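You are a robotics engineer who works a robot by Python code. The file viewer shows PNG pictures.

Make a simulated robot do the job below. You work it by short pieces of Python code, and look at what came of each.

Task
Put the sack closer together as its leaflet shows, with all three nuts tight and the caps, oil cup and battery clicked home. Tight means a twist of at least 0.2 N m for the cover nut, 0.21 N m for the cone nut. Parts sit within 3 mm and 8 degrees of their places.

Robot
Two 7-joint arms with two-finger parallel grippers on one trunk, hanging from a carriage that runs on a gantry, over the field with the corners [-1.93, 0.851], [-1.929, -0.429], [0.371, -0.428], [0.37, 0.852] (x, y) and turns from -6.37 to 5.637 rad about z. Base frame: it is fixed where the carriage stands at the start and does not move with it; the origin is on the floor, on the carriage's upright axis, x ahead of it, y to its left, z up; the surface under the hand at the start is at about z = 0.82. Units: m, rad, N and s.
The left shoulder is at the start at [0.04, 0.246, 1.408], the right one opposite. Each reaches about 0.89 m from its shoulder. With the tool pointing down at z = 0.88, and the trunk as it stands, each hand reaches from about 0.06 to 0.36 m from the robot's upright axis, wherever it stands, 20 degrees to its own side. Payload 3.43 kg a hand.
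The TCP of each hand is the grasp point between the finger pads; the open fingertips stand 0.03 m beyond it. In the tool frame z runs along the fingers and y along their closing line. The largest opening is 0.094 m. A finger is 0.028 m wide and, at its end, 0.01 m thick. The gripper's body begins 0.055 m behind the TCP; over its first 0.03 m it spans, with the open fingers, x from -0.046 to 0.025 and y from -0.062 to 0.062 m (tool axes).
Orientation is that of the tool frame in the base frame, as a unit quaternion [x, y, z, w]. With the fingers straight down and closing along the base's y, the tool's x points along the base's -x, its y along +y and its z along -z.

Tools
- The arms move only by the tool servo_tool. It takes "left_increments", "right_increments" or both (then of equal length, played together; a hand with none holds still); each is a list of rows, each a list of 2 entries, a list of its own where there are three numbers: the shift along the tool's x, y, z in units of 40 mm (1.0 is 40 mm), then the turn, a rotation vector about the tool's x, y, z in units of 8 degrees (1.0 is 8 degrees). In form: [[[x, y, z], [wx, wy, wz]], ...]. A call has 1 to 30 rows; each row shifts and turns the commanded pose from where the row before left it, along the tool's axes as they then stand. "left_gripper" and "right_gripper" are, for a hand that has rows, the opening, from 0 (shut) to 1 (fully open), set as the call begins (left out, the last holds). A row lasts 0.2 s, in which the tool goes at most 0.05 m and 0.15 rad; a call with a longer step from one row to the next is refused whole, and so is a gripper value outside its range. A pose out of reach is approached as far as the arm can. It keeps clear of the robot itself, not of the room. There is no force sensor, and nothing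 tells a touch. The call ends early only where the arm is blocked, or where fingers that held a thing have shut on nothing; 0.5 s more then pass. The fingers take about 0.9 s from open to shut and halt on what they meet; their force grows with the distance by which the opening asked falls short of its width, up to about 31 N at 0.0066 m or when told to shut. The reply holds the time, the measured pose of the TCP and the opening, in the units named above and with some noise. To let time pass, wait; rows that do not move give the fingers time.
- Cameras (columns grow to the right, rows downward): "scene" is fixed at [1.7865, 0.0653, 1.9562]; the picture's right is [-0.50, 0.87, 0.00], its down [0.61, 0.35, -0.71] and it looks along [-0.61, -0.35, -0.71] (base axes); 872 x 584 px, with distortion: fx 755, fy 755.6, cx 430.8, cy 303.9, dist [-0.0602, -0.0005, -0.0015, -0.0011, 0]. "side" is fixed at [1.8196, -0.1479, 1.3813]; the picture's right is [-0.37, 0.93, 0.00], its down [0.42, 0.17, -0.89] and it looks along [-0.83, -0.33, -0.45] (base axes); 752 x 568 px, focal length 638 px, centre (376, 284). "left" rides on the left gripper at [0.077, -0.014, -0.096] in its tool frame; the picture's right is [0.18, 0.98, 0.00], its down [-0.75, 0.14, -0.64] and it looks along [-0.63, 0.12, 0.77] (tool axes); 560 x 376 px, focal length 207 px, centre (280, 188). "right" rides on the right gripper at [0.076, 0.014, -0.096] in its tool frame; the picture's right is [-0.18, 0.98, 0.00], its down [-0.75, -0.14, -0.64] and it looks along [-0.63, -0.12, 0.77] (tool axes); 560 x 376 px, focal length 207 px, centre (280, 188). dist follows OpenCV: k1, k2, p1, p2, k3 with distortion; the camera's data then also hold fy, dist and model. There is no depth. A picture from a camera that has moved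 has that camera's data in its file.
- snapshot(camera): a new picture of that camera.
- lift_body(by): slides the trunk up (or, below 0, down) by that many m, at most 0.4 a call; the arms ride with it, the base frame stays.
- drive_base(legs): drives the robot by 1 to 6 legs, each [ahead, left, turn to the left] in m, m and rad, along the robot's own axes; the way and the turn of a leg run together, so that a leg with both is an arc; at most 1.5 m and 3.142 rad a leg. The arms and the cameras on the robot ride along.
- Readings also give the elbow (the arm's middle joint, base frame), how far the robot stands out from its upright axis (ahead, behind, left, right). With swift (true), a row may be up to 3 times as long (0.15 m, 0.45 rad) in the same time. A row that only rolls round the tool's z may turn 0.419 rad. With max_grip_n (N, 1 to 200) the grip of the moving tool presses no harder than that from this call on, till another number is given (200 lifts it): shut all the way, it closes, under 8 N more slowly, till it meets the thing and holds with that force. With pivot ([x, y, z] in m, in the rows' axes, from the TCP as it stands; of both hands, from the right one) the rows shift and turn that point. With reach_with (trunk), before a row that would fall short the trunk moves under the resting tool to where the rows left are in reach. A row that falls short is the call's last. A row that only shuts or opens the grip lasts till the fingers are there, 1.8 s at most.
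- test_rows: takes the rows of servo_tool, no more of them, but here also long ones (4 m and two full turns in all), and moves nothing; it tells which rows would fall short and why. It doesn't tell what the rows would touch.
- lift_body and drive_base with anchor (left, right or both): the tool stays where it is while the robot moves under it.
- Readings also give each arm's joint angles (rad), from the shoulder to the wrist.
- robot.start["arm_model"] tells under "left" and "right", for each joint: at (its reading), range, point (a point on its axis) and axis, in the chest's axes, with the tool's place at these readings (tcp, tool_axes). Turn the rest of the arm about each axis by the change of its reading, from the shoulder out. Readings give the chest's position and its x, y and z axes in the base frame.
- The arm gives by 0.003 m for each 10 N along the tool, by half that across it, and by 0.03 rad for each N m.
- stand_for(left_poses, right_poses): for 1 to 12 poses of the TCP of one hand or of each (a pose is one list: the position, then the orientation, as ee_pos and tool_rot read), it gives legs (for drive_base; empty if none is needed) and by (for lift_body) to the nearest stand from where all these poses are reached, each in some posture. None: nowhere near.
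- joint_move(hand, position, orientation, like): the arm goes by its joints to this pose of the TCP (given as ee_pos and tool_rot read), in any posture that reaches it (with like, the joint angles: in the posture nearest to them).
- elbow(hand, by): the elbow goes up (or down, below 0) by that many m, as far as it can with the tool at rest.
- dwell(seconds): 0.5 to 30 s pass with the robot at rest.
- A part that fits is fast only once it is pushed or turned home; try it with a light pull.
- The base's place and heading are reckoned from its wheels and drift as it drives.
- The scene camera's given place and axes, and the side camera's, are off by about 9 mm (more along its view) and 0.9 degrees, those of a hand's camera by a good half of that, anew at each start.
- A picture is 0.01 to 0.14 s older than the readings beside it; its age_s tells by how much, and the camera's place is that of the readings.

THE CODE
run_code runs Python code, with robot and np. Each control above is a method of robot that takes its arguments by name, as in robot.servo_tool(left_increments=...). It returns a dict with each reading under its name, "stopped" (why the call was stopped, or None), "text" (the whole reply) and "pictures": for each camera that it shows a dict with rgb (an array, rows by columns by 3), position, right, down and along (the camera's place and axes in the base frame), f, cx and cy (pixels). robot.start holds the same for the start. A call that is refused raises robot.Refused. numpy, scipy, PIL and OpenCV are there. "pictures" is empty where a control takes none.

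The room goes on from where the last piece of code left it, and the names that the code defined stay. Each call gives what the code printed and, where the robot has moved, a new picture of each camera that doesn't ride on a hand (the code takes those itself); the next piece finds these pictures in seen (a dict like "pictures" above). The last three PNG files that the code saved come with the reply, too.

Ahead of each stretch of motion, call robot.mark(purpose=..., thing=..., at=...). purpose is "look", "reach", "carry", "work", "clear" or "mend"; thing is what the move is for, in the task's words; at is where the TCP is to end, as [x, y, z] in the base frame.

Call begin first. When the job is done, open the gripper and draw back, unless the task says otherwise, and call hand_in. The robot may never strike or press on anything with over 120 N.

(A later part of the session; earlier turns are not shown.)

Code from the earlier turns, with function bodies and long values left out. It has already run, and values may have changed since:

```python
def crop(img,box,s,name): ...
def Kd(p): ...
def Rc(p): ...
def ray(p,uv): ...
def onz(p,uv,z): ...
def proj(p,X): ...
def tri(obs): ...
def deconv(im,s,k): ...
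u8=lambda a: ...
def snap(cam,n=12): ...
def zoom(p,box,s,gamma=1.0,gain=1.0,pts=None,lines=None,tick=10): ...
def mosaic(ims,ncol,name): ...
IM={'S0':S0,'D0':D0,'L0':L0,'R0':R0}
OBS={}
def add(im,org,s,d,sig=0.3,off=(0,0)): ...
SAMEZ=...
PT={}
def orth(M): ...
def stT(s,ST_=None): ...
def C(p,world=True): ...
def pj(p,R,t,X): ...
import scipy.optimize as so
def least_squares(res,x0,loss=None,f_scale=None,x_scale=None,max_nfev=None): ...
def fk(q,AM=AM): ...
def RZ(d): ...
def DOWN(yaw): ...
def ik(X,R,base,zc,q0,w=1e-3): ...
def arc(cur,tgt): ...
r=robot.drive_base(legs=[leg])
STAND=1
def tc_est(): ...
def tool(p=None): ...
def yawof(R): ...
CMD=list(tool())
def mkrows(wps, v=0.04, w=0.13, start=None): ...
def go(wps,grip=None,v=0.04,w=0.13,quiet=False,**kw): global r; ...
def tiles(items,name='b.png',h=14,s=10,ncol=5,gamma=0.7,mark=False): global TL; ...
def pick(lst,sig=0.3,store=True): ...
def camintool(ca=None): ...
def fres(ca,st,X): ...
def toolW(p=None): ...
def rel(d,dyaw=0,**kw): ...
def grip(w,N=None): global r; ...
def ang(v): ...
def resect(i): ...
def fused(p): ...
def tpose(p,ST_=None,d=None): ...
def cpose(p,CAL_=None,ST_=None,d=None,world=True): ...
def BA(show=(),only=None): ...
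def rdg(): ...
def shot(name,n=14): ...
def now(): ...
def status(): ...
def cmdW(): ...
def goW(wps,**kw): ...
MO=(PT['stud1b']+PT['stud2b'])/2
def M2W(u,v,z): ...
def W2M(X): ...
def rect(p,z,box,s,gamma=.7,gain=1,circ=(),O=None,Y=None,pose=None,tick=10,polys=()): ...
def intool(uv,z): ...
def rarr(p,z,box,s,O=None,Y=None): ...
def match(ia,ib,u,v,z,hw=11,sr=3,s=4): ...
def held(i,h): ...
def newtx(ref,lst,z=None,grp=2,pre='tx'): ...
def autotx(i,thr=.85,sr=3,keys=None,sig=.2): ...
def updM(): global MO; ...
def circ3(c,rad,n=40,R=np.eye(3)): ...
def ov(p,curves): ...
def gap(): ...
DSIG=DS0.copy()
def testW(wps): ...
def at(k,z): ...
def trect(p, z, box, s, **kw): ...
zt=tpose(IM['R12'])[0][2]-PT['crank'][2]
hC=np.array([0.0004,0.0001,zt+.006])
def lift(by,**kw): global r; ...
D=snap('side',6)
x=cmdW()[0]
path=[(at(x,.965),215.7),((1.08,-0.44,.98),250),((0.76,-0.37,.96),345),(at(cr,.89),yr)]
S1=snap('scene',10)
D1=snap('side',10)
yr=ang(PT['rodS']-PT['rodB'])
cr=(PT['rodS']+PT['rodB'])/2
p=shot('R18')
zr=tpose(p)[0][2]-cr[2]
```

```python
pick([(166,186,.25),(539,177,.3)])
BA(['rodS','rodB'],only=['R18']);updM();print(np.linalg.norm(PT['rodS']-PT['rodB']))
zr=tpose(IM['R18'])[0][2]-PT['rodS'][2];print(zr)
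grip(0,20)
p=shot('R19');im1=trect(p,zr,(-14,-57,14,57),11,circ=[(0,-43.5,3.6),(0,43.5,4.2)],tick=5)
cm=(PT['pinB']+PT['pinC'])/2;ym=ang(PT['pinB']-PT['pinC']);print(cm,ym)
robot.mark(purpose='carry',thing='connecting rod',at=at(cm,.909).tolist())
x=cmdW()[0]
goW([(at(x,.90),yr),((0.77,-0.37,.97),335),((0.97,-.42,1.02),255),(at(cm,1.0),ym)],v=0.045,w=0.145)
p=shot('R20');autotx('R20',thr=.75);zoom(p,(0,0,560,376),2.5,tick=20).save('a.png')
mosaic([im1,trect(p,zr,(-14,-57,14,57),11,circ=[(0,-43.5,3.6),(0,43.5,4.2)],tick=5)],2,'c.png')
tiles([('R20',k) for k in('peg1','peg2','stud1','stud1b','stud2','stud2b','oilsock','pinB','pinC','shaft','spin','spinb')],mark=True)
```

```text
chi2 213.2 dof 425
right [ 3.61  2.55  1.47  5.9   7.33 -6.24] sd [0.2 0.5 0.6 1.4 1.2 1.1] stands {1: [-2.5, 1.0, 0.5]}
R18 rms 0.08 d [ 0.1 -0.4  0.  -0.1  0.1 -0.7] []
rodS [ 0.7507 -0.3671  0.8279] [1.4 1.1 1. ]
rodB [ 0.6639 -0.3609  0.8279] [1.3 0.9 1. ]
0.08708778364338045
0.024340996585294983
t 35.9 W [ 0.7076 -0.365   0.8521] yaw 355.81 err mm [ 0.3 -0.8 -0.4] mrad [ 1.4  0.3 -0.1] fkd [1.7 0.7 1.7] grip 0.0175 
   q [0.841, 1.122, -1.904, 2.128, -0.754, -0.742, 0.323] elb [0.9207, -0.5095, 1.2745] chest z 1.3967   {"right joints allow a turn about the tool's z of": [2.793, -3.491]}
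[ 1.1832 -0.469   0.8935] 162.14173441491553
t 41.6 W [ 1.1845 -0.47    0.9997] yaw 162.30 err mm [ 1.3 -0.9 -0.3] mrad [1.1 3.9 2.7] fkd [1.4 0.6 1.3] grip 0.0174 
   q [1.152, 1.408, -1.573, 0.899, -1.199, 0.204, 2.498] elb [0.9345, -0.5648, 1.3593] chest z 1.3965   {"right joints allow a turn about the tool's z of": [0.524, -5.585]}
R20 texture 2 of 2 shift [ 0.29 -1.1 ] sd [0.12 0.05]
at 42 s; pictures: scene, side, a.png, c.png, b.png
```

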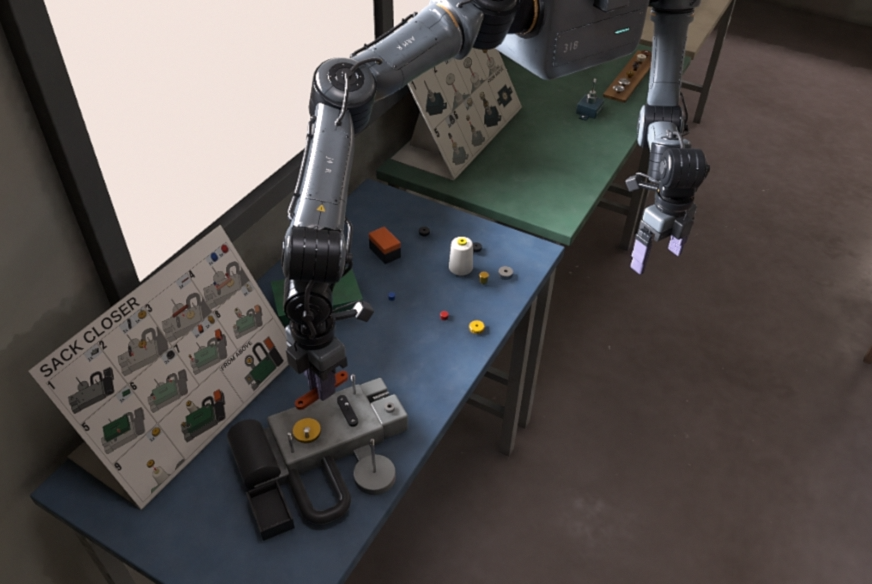

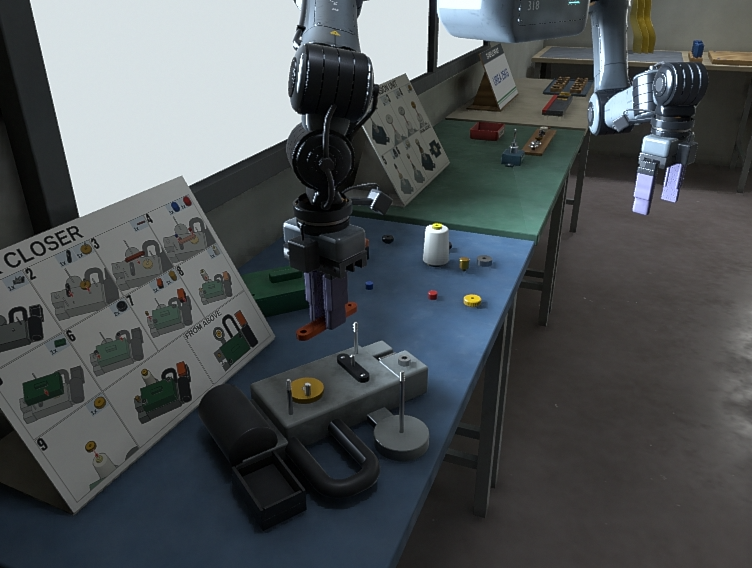

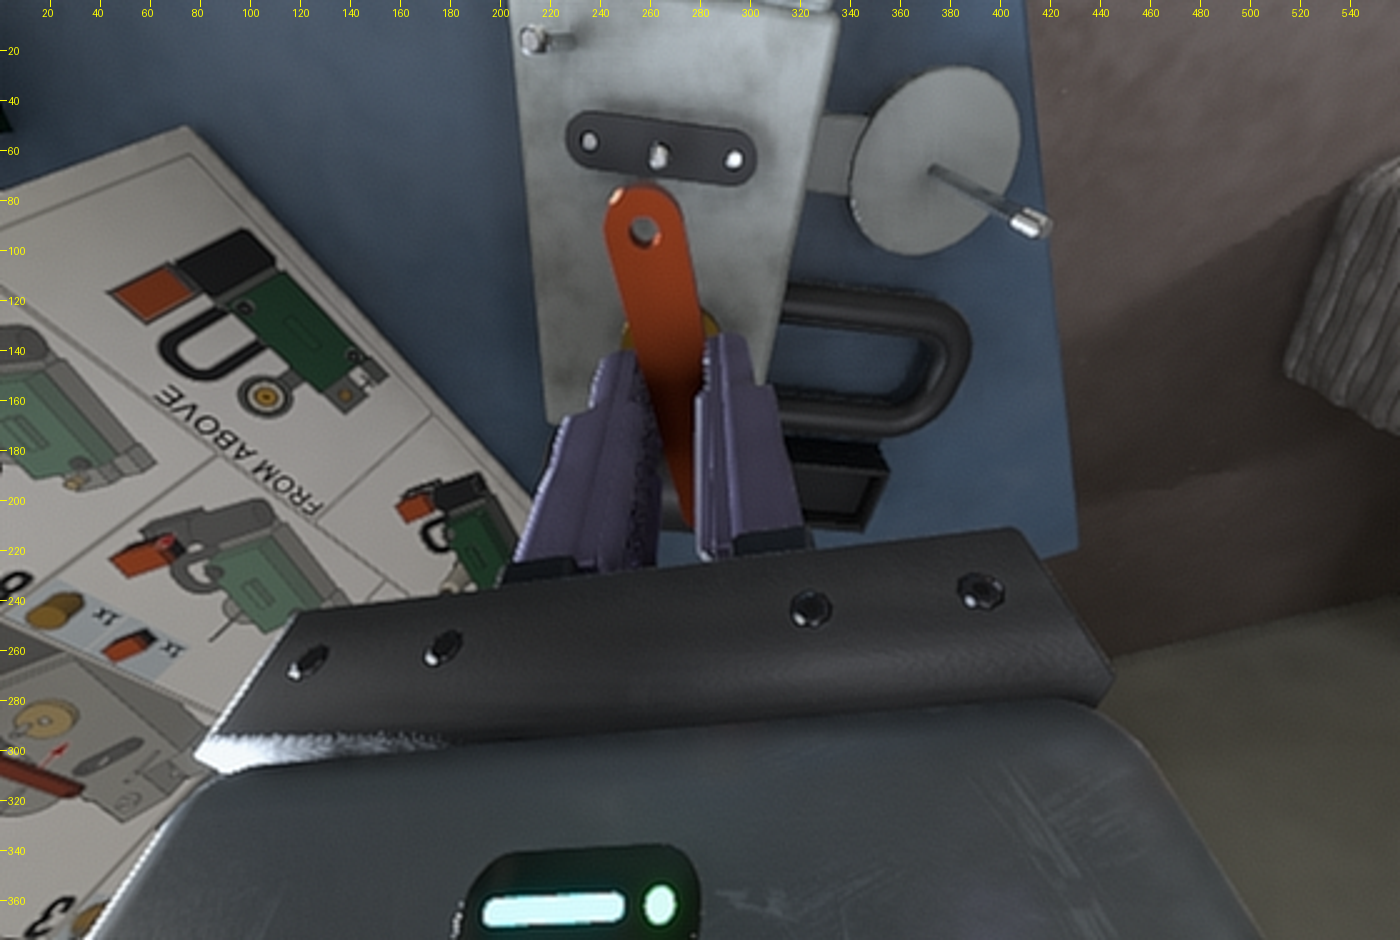

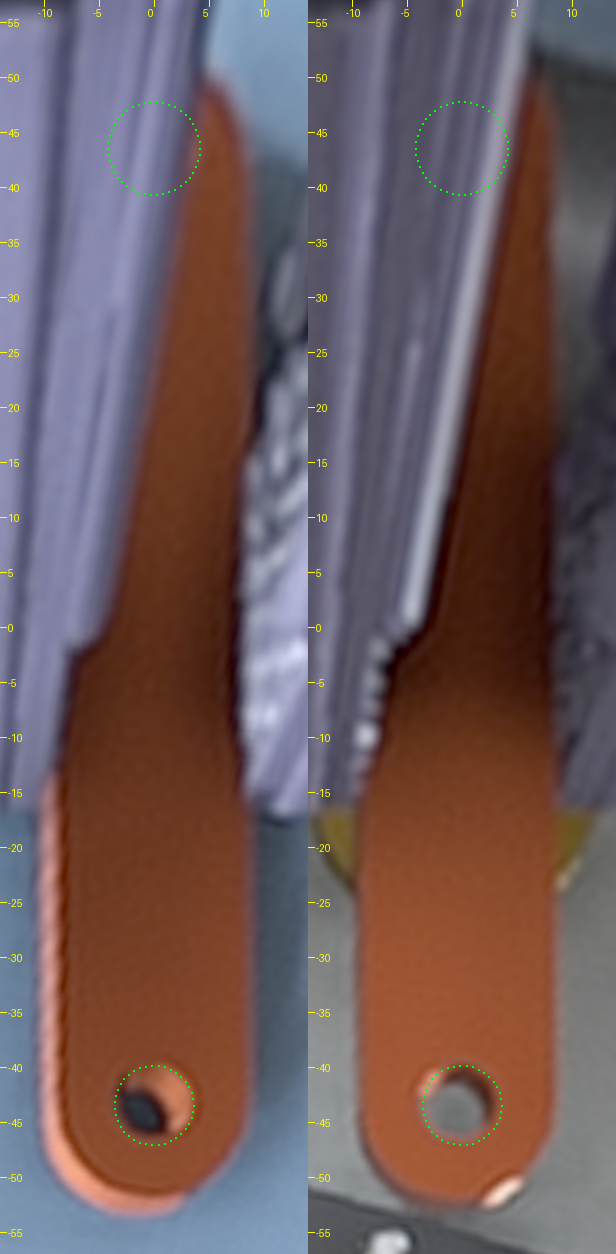

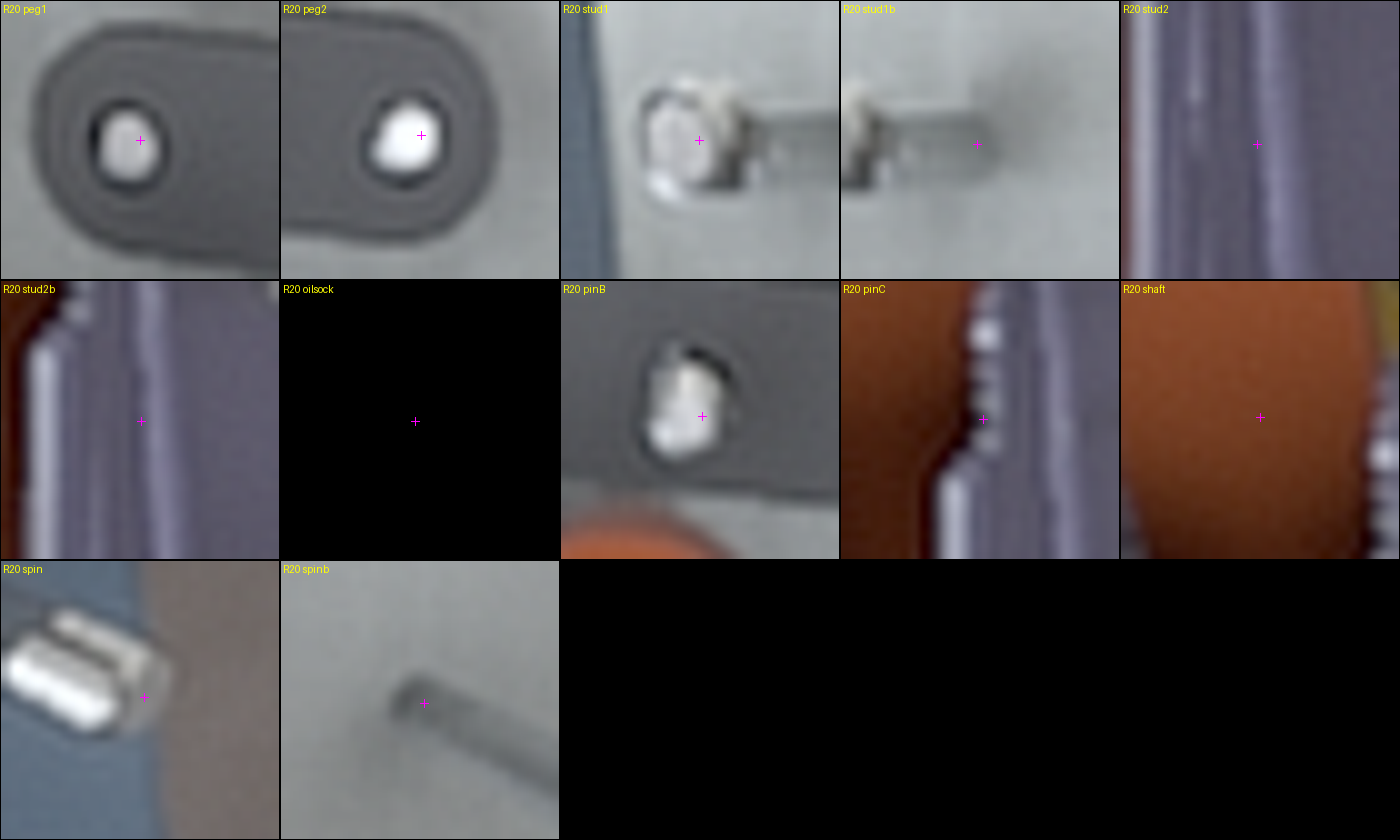

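```python
pick([(129,147,.3),(411,138,.4),(680,139,.5),(968,140,.6),(684,426,.4),(139,695,.5),(412,700,.4)])
lift(-0.073)
p=shot('R21');autotx('R21',thr=.75);zoom(p,(0,0,560,376),2.5,tick=20).save('a.png')
tiles([('R21',k) for k in('peg1','peg2','stud1','stud1b','oilsock','pinB','spin','spinb','leafc')]+[('R20','leafc'),('R20','tray_o1'),('R20','tray_o2')],mark=True,ncol=4,h=16)
D=snap('side',8);D['stand']=0;S=snap('scene',8);S['stand']=0
hS=np.array([.0431,0,zr]);hB=np.array([-.04395,-.0001,zr])
cs=[circ3(held('R21',hS),.0035),circ3(held('R21',hB),.0042),circ3(held('R21',hB),.0087)]
mosaic([zoom(D,(280,335,380,410),8,.6,lines=ov(D,cs)),zoom(S,(275,380,375,455),8,.6,lines=ov(S,cs))],2,'c.png')
```

```text
t 43.0 W [ 1.1859 -0.4696  0.9283] yaw 162.35 err mm [ 2.6 -0.6  2.3] mrad [1.8 1.5 3.7] fkd [ 0.5 -0.3 -0.2] grip 0.0174 
   q [1.232, 1.412, -1.676, 0.911, -1.183, 0.223, 2.513] elb [0.9345, -0.5679, 1.2911] chest z 1.3225   {}
R21 texture 1 of 1 shift [ 1.39 -0.42] sd [0. 0.]
at 43 s; pictures: scene, side, a.png, b.png, c.png
```

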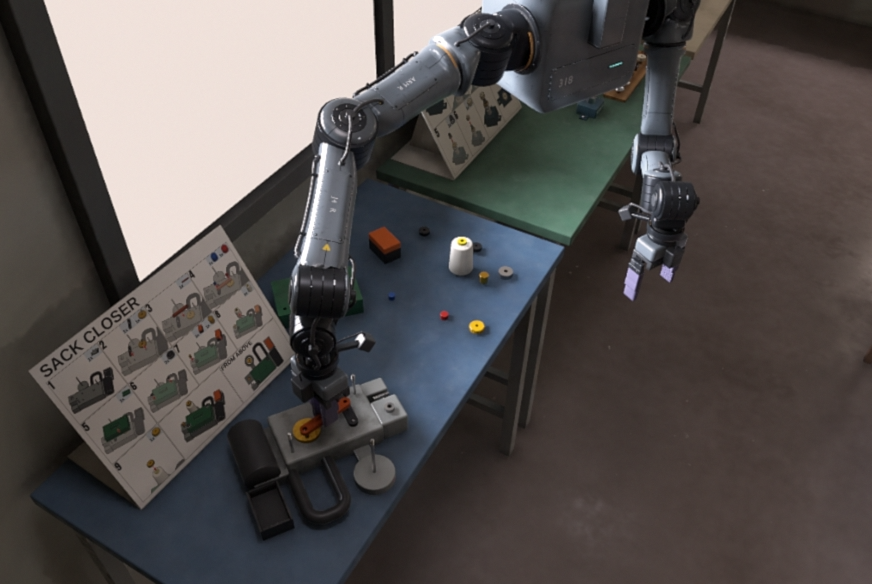

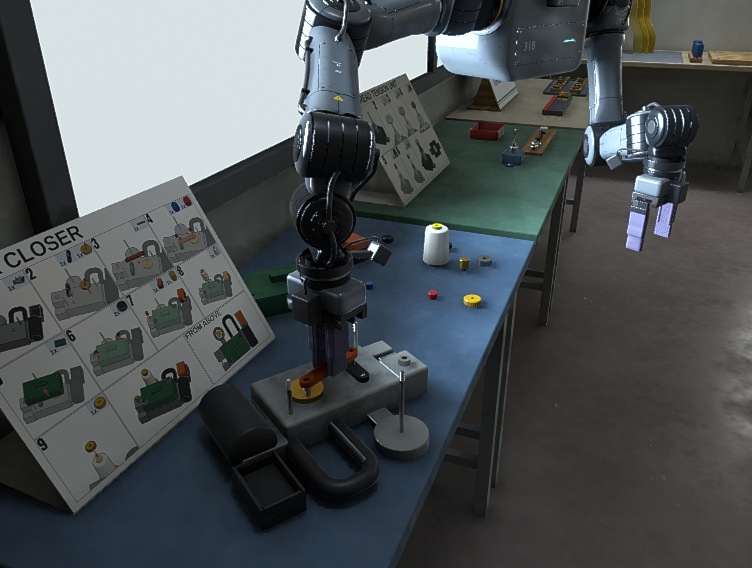

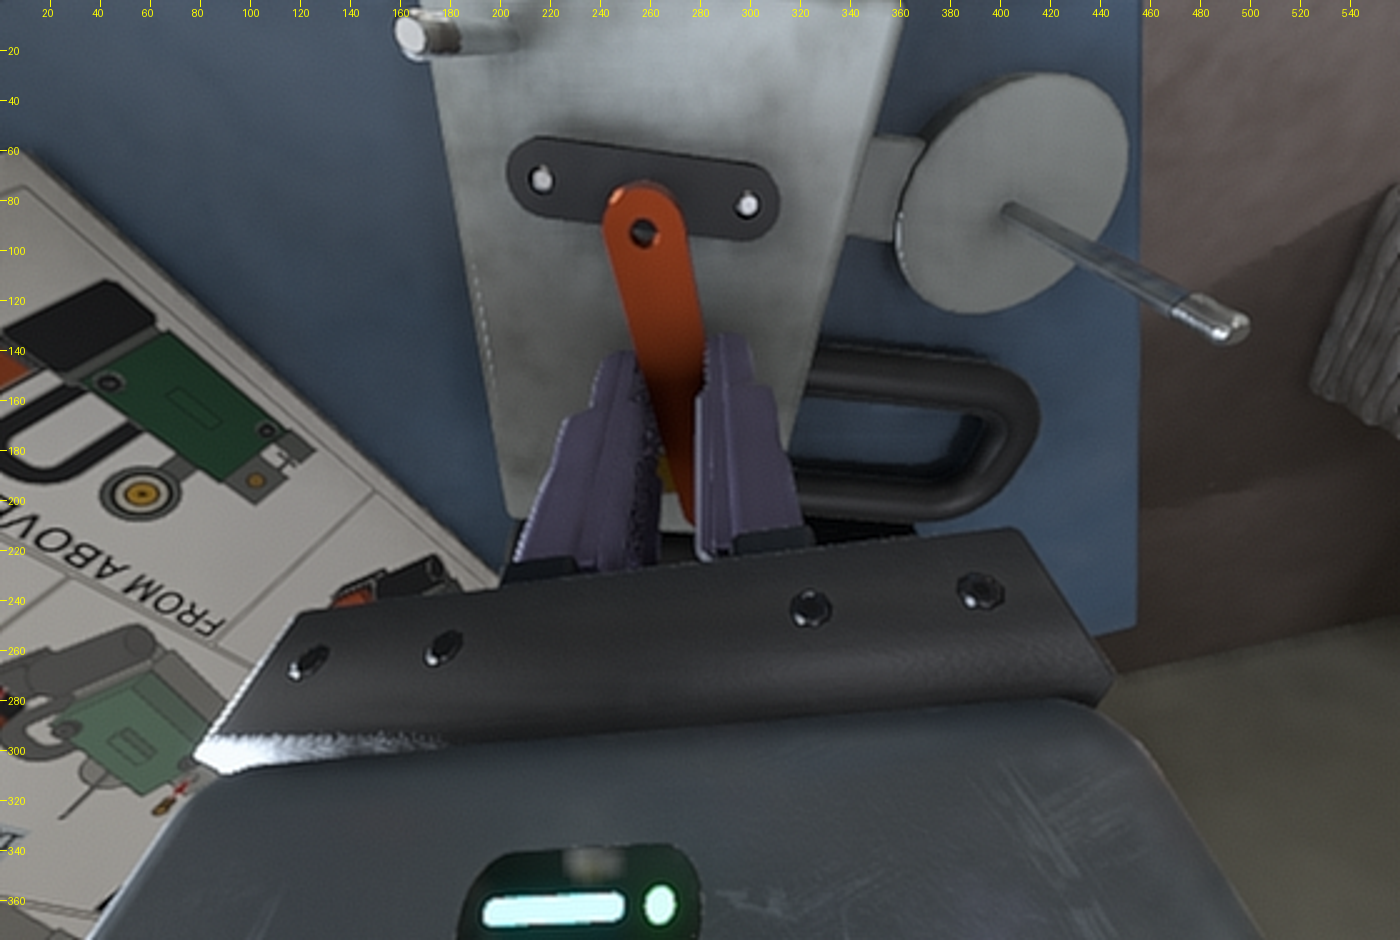

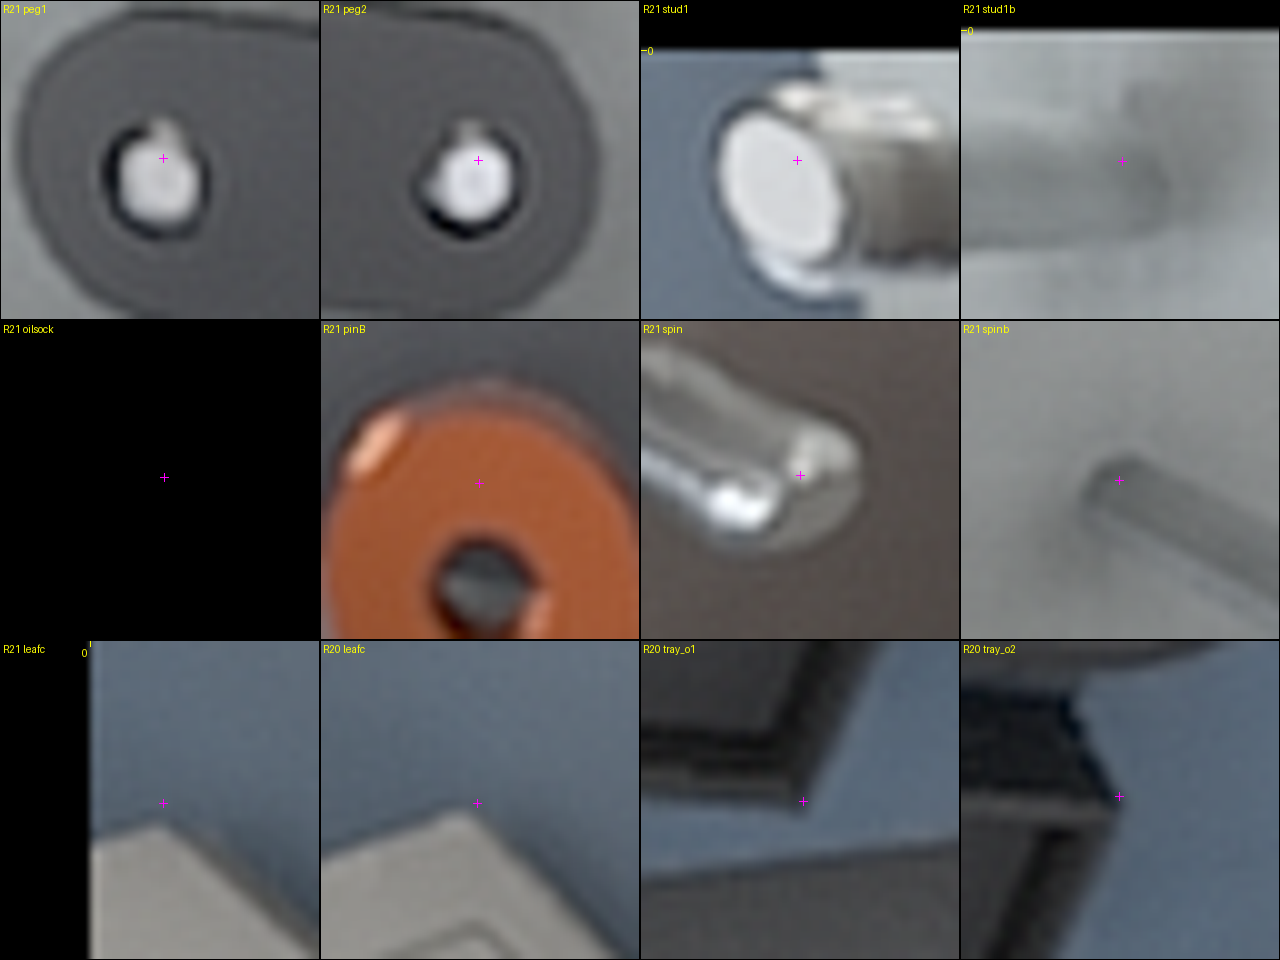

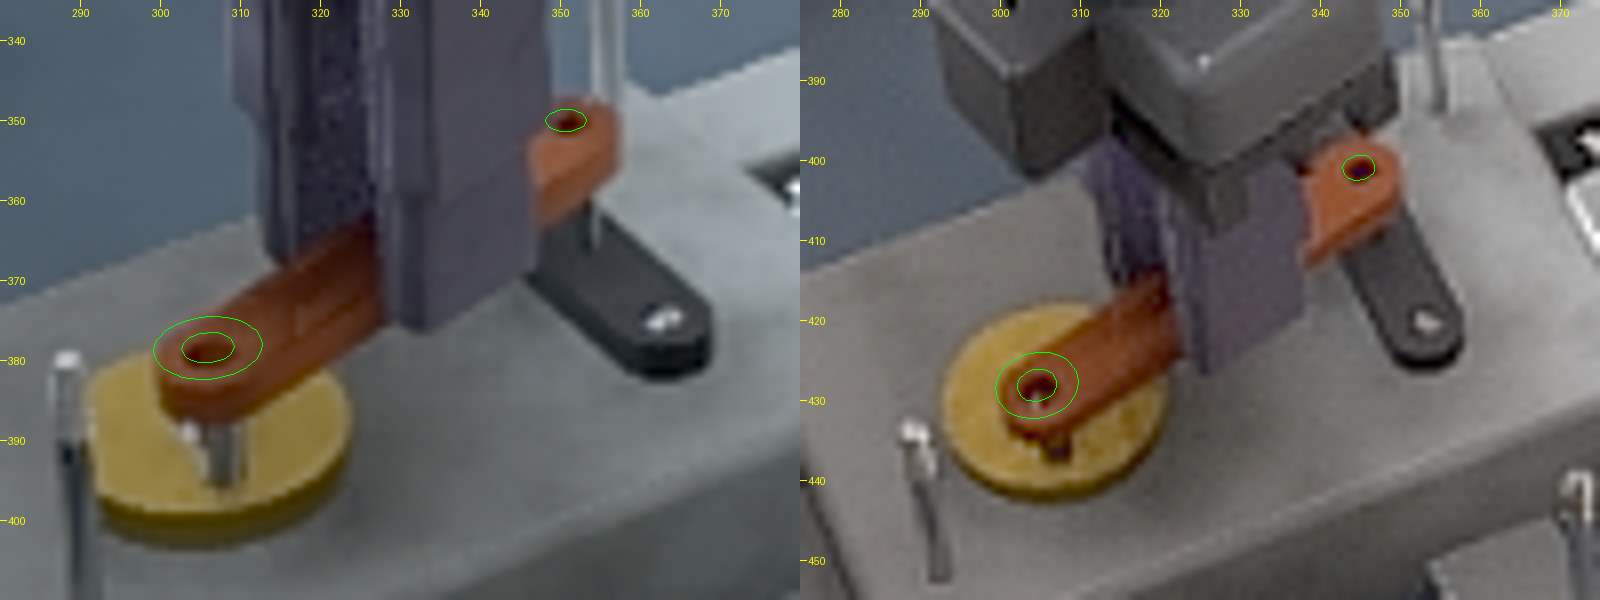

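```python
pick([(158,185,.25),(476,183,.25),(781,184,.3),(1125,185,.7),(806,502,.5),(1116,492,.4),(163,822,.4),(466,808,.4),(804,814,.4),(1124,801,.4)])
BA(['pinB','pinC','spin','stud1','stud2'],only=['R20','R21']);updM()
for h,k in((hS,'pinB'),(hB,'pinC')): print(W2M(held('R21',h+[0,0,.007])),W2M(PT[k]),(PT[k]-held('R21',h+[0,0,.007]))*1e3)
print(W2M((PT['peg1']+PT['peg2'])/2),W2M(PT['peg1']),W2M(PT['peg2']))
cs=[circ3(held('R21',hS),.0035),circ3(held('R21',hS),.0087),circ3(held('R21',hB),.0042),circ3(held('R21',hB),.0087)]
mosaic([zoom(D,(280,335,380,410),8,.6,lines=ov(D,cs)),zoom(S,(275,380,375,455),8,.6,lines=ov(S,cs))],2,'c.png')
```

```text
chi2 250.6 dof 465
right [ 3.7   2.5   1.26  5.96  6.69 -5.94] sd [0.2 0.4 0.6 1.1 1.1 1. ] stands {1: [-3.2, 0.8, 0.6]}
R20 rms 0.29 d [ 0.5  0.5 -0.4  0.5 -0.  -0.9] []
R21 rms 0.29 d [-0.6  0.3 -0.9 -0.2  0.7 -0.1] []
pinB [ 1.1407 -0.4562  0.8939] [1.5 1.8 0.8]
pinC [ 1.2242 -0.4829  0.8939] [1.6 2.  0.8]
spin [ 1.2059 -0.359   0.9322] [1.5 1.9 0.8]
stud1 [ 1.0986 -0.4689  0.9204] [1.5 1.7 0.7]
stud2 [ 1.2587 -0.4905  0.9203] [1.6 2.  0.8]
[-42.2283  -0.5204  27.4437] [-44.5881  -2.0148  25.2308] [-2.7915  0.0953 -2.2129]
[41.2005 24.3248 27.2144] [39.4175 22.9575 25.1912] [-2.2435 -0.1247 -2.0233]
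[-45.0231  -1.7872   7.6661] [-44.8898 -28.4563   7.6766] [-45.1564  24.882    7.6555]
at 43 s; pictures: c.png
```

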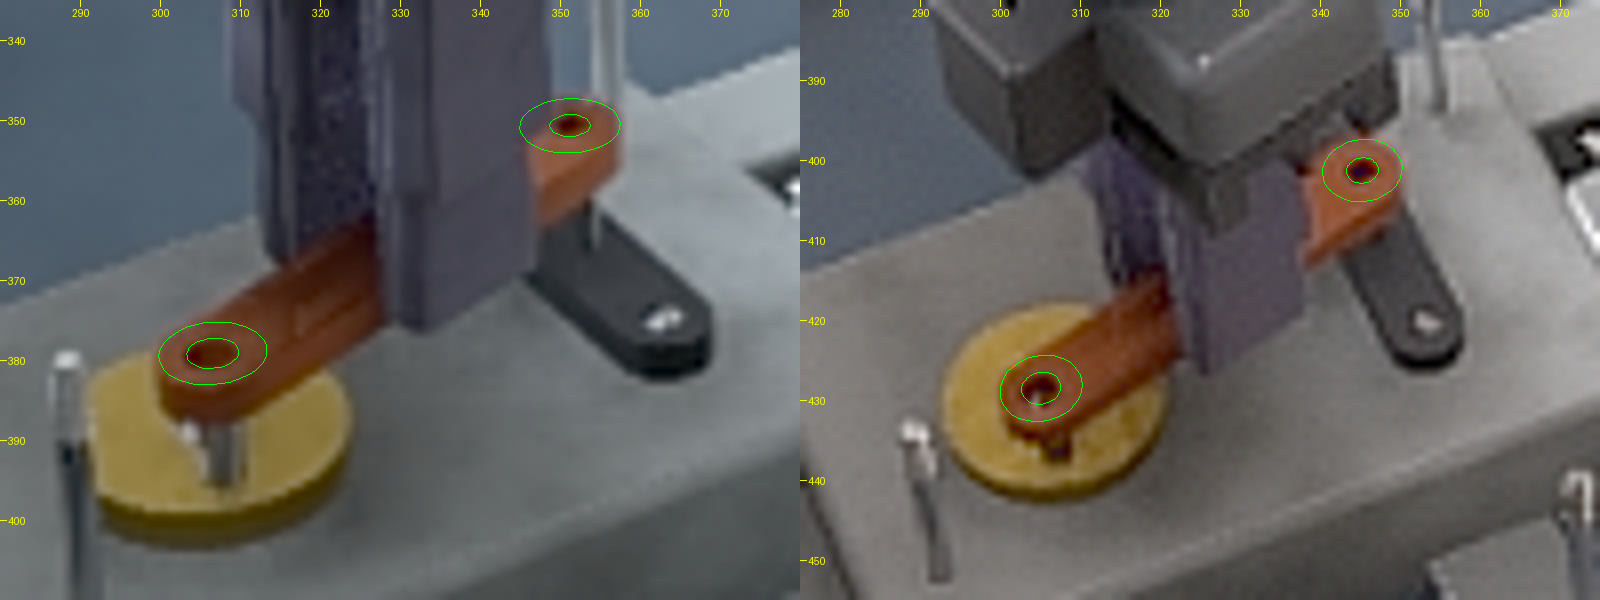

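```python
def relp(ds,v=0.004,**kw):
    # exact relative waypoints, no corner rounding
    global r
    A,b=stT(STAND);rows=[];cur=list(CMD)
    for d in ds:
        dy=d[3] if len(d)>3 else 0
        nx=(cur[0]+A.T@np.array(d[:3],float),RZ(dy)@cur[1]);rows+=mkrows([nx],v,.13,start=cur);cur=list(nx)
    t=robot.test_rows(right_increments=rows)['text']
    if not t.startswith('every row'): raise RuntimeError(t)
    if 'grip' in kw: kw['right_gripper']=float(kw.pop('grip')/.094)
    r=robot.servo_tool(right_increments=rows,**kw);CMD[0],CMD[1]=cur;status()
relp([(-.0026,0,0),(0,0,-.006)],v=.006)
p=shot('R22')
def autop(i,ref,keys,hw=7,thr=.7,sig=.2,sr=4):
    # carry point observations from a similar view by patch matching
    o=[]
    for k in keys:
        if (ref,k) not in OBS: continue
        X=onz(C(IM[ref]),OBS[(ref,k)][0],PT[k][2]);u,v,_=W2M(X);d,c=match(ref,i,u,v,X[2],hw=hw,sr=sr)
        if c>thr: OBS[(i,k)]=(pj(IM[i],*cpose(IM[i]),M2W(u+d[0],v+d[1],X[2]))[0],max(sig,OBS[(ref,k)][1]))
        o.append((k,None if d is None else d.round(2).tolist(),round(float(c),2)))
    print(i,o)
def quick(i):
    p=IM[i];o=[(PT[k],uv,s) for (a,k),(uv,s) in OBS.items() if a==i and k in PT]
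    X=np.array([a[0] for a in o]);uv=np.array([a[1] for a in o]);s=np.array([a[2] for a in o])
    f=lambda x:np.r_[((pj(p,*cpose(p,d=x),X)-uv)/s[:,None]).ravel(),x/DSIG]
    x=so.least_squares(f,np.zeros(6),x_scale=1e-3);p['d']=x.x;print(i,'n',len(o),'rms',(x.fun[:-6].reshape(-1,2)*s[:,None]).std().round(2),'d',(x.x*1e3).round(1))
autop('R22','R21',['peg1','peg2','spinb','spin']);quick('R22')
for h,k in((hS,'pinB'),(hB,'pinC')): print((PT[k]-held('R22',h+[0,0,.007]))*1e3)
D=snap('side',8);D['stand']=0
cs=[circ3(held('R22',hS),.0035),circ3(held('R22',hB),.0042)]
mosaic([zoom(D,(280,335,380,410),8,.6,lines=ov(D,cs)),trect(p,zr,(-14,-57,14,-29),20,circ=[(0,-43.1,3.6)],tick=2)],2,'c.png')
```

```text
t 44.2 W [ 1.1813 -0.4701  0.9211] yaw 162.33 err mm [ 1.3 -0.9  1.1] mrad [1.8 2.6 3.2] fkd [ 0.4 -0.4 -0.1] grip 0.0174 
   q [1.211, 1.415, -1.677, 0.929, -1.162, 0.227, 2.531] elb [0.9345, -0.5725, 1.2851] chest z 1.3225   {"right joints allow a turn about the tool's z of": [0.524, -5.585]}
R22 [('peg1', [0.25, -0.17], 0.99), ('peg2', [0.2, 0.0], 0.98), ('spinb', [0.35, 0.07], 0.98), ('spin', [0.27, 0.18], 0.97)]
R22 n 4 rms 0.11 d [-0.2  0.2 -0.3  0.2 -0.1 -0.3]
[0.7521 0.6086 4.3535]
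[1.3169 0.4408 4.5761]
at 44 s; pictures: scene, side, c.png
```

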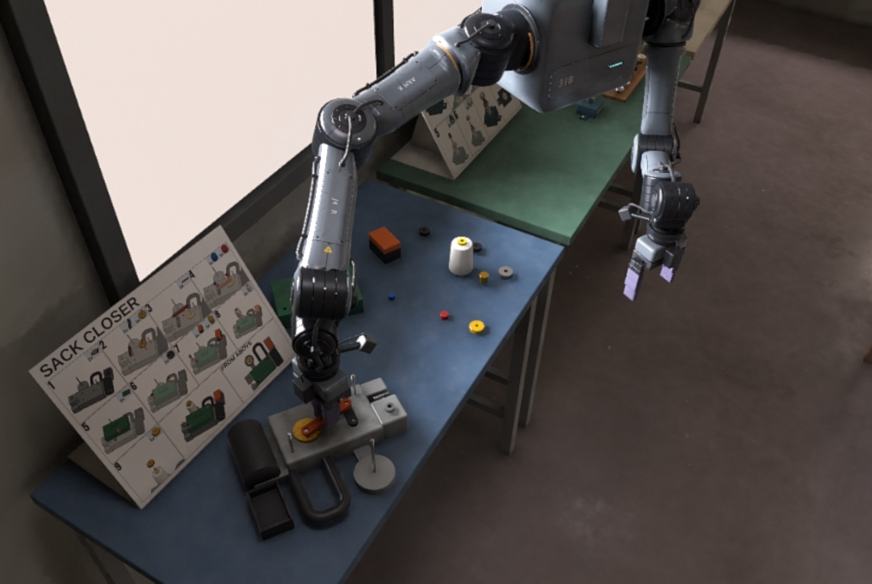

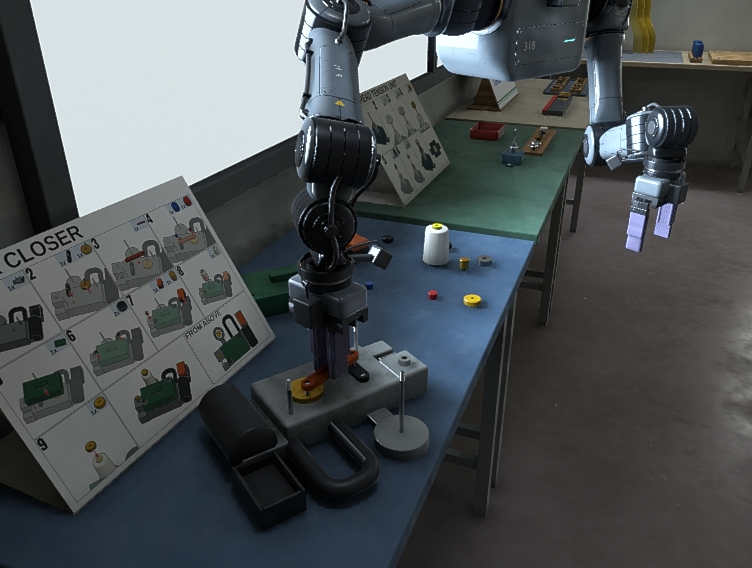

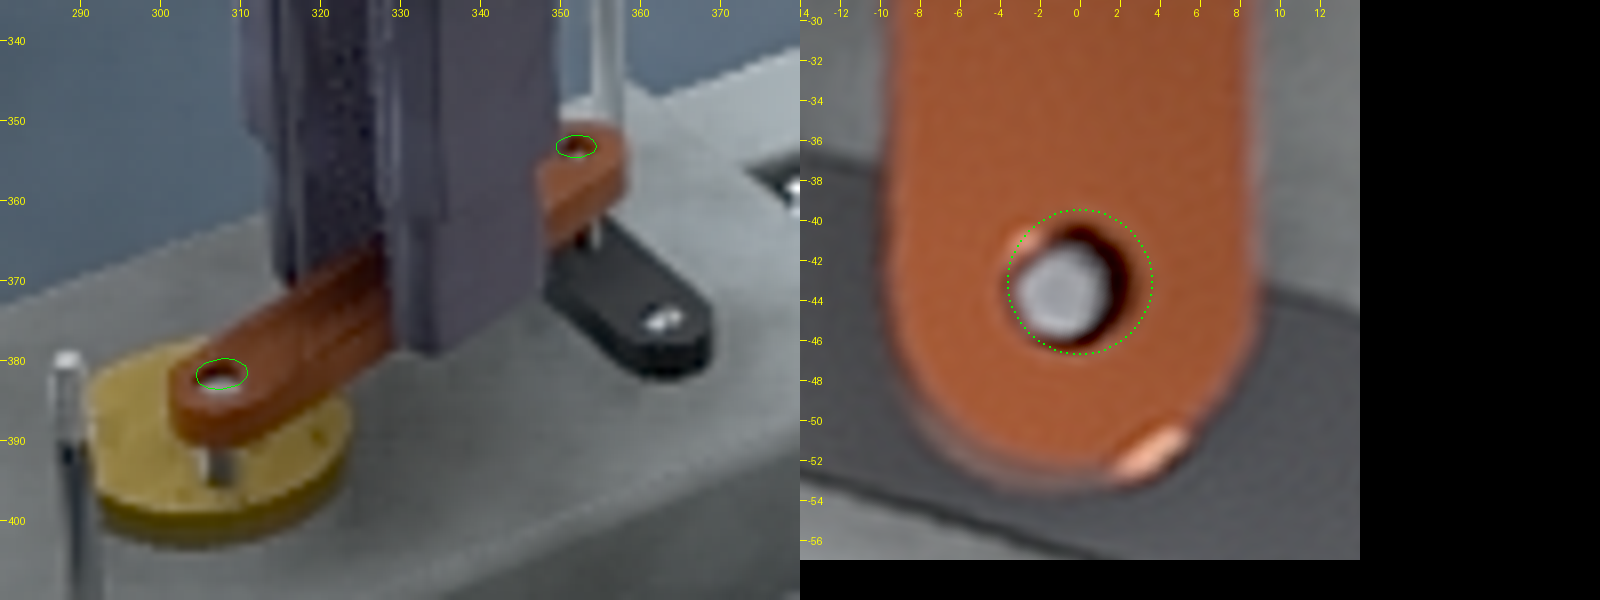

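```python
relp([(.0006,.0004,-.0138)],v=.006)
p=shot('R23');autop('R23','R22',['peg1','peg2','spinb','spin']);quick('R23')
for h,k in((hS,'pinB'),(hB,'pinC')): print((PT[k]-held('R23',h+[0,0,.007]))*1e3)
D=snap('side',8);D['stand']=0
cs=[circ3(held('R23',hS),.0087),circ3(held('R23',hB),.0087)]
mosaic([zoom(D,(280,335,380,410),8,.6),trect(p,zr,(-14,-57,14,-29),20,circ=[(0,-43.1,3.6)],tick=2)],2,'c.png')
```

```text
t 45.2 W [ 1.1821 -0.4699  0.9103] yaw 162.32 err mm [ 1.5 -1.1  4.1] mrad [1.8 3.3 3. ] fkd [ 1.4 -0.6 -0.4] grip 0.0174 
   q [1.18, 1.393, -1.682, 0.901, -1.131, 0.248, 2.536] elb [0.9348, -0.5628, 1.2862] chest z 1.3227   {"right joints allow a turn about the tool's z of": [0.524, -5.76]}
R23 [('peg1', [0.44, -0.42], 0.98), ('peg2', [0.68, -0.14], 0.95), ('spinb', [0.14, 0.65], 0.98), ('spin', [0.85, 0.18], 0.46)]
R23 n 3 rms 0.21 d [-0.2  0.3 -0.8 -0.4 -0.2 -0.9]
[-0.1009  0.1574 15.5817]
[ 0.4848  0.0546 15.8371]
at 45 s; pictures: scene, side, c.png
```

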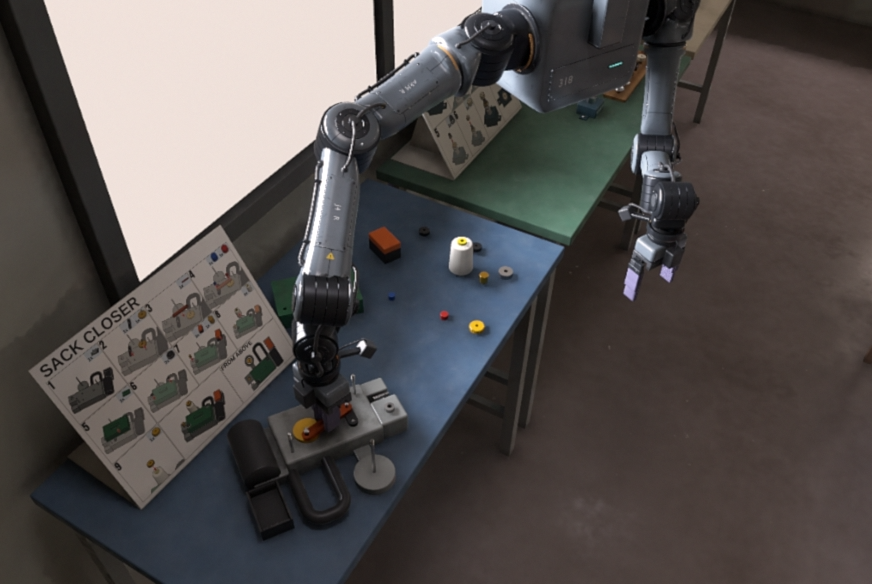

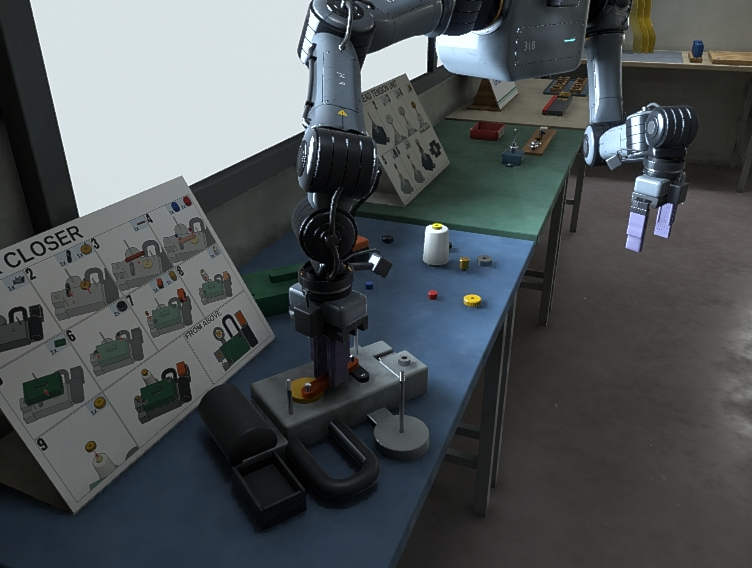

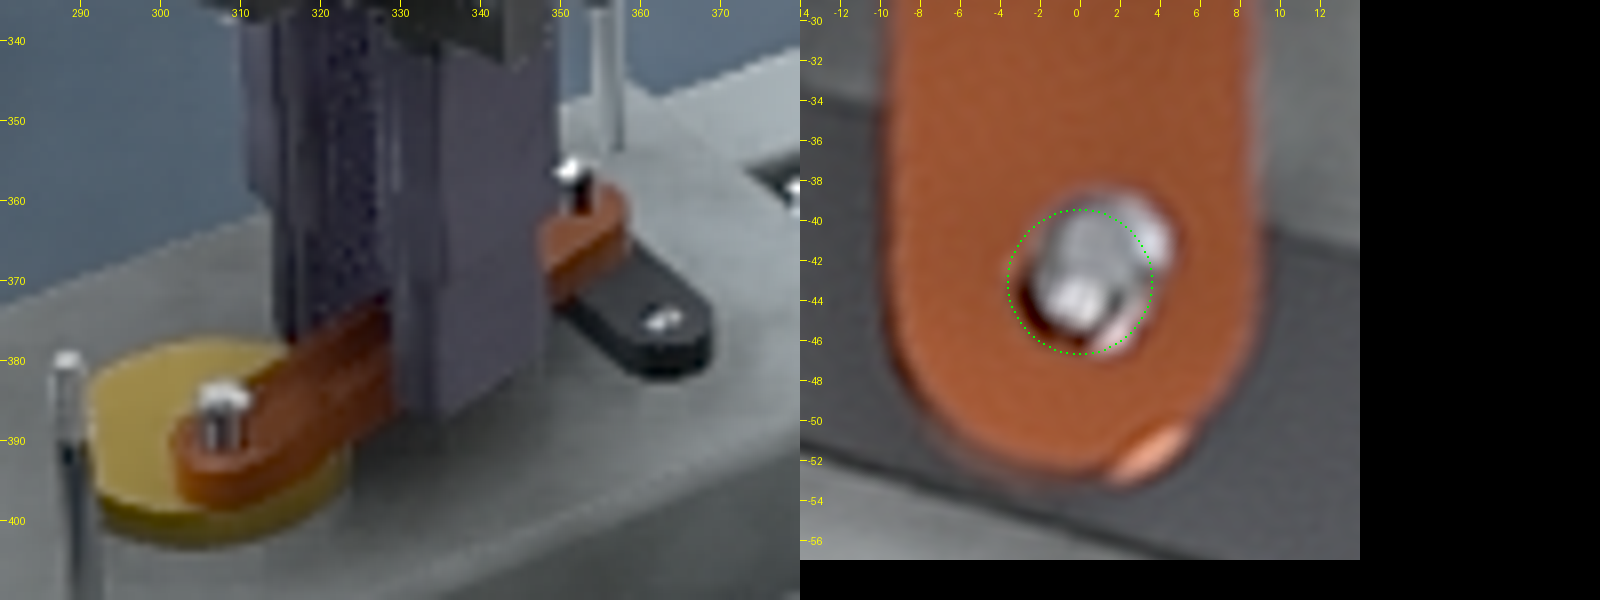

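```python
robot.mark(purpose='clear',thing='connecting rod',at=(CMD[0]+[0,0,.06]).tolist())
relp([(0,0,.003)],grip=0.036,v=.01)
p=shot('R24');autop('R24','R23',['peg1','peg2','spinb','spin']);quick('R24')
robot.mark(purpose='reach',thing='blue cap',at=at('blue',.854).tolist())
x=cmdW()[0]
goW([(at(x,.975),ym),((0.90,-0.54,.975),225),(at('blue',.92),235.7),(at('blue',.88),235.7)],v=.045)
p=shot('R25');zoom(p,(0,0,560,376),2.5,tick=20).save('a.png')
tiles([('R25',k) for k in('blue','red','cov2','cov2b','cov1','covA','bat3','bat4','oil','ynut')]+[('R24','pinB'),('R24','pinC')],mark=True,ncol=4,h=16)
```

```text
t 45.9 W [ 1.1821 -0.4695  0.9101] yaw 162.36 err mm [ 1.5 -0.7  0.9] mrad [1.8 3.4 3.7] fkd [ 1.2  0.5 -0.4] grip 0.0366 
   q [1.182, 1.391, -1.682, 0.899, -1.133, 0.248, 2.534] elb [0.9348, -0.5628, 1.2862] chest z 1.3224   {"right joints allow a turn about the tool's z of": [0.524, -5.76]}
R24 [('peg1', [0.38, -0.06], 0.99), ('peg2', [0.27, 0.38], 0.99), ('spinb', [0.15, 0.72], 1.0)]
R24 n 3 rms 0.2 d [-0.2 -0.1 -0.8 -0.4 -0.2 -1. ]
t 49.4 W [ 0.8109 -0.5684  0.8812] yaw 235.65 err mm [ 1.8 -1.   1.2] mrad [ 0.6 -0.6 -0.9] fkd [-1.1 -1.2  1.2] grip 0.0366 
   q [1.286, 2.168, -2.276, 2.306, -0.693, -0.431, 1.56] elb [0.7861, -0.7725, 1.3519] chest z 1.325   {"right joints allow a turn about the tool's z of": [1.571, -4.712]}
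at 49 s; pictures: scene, side, a.png, b.png
```

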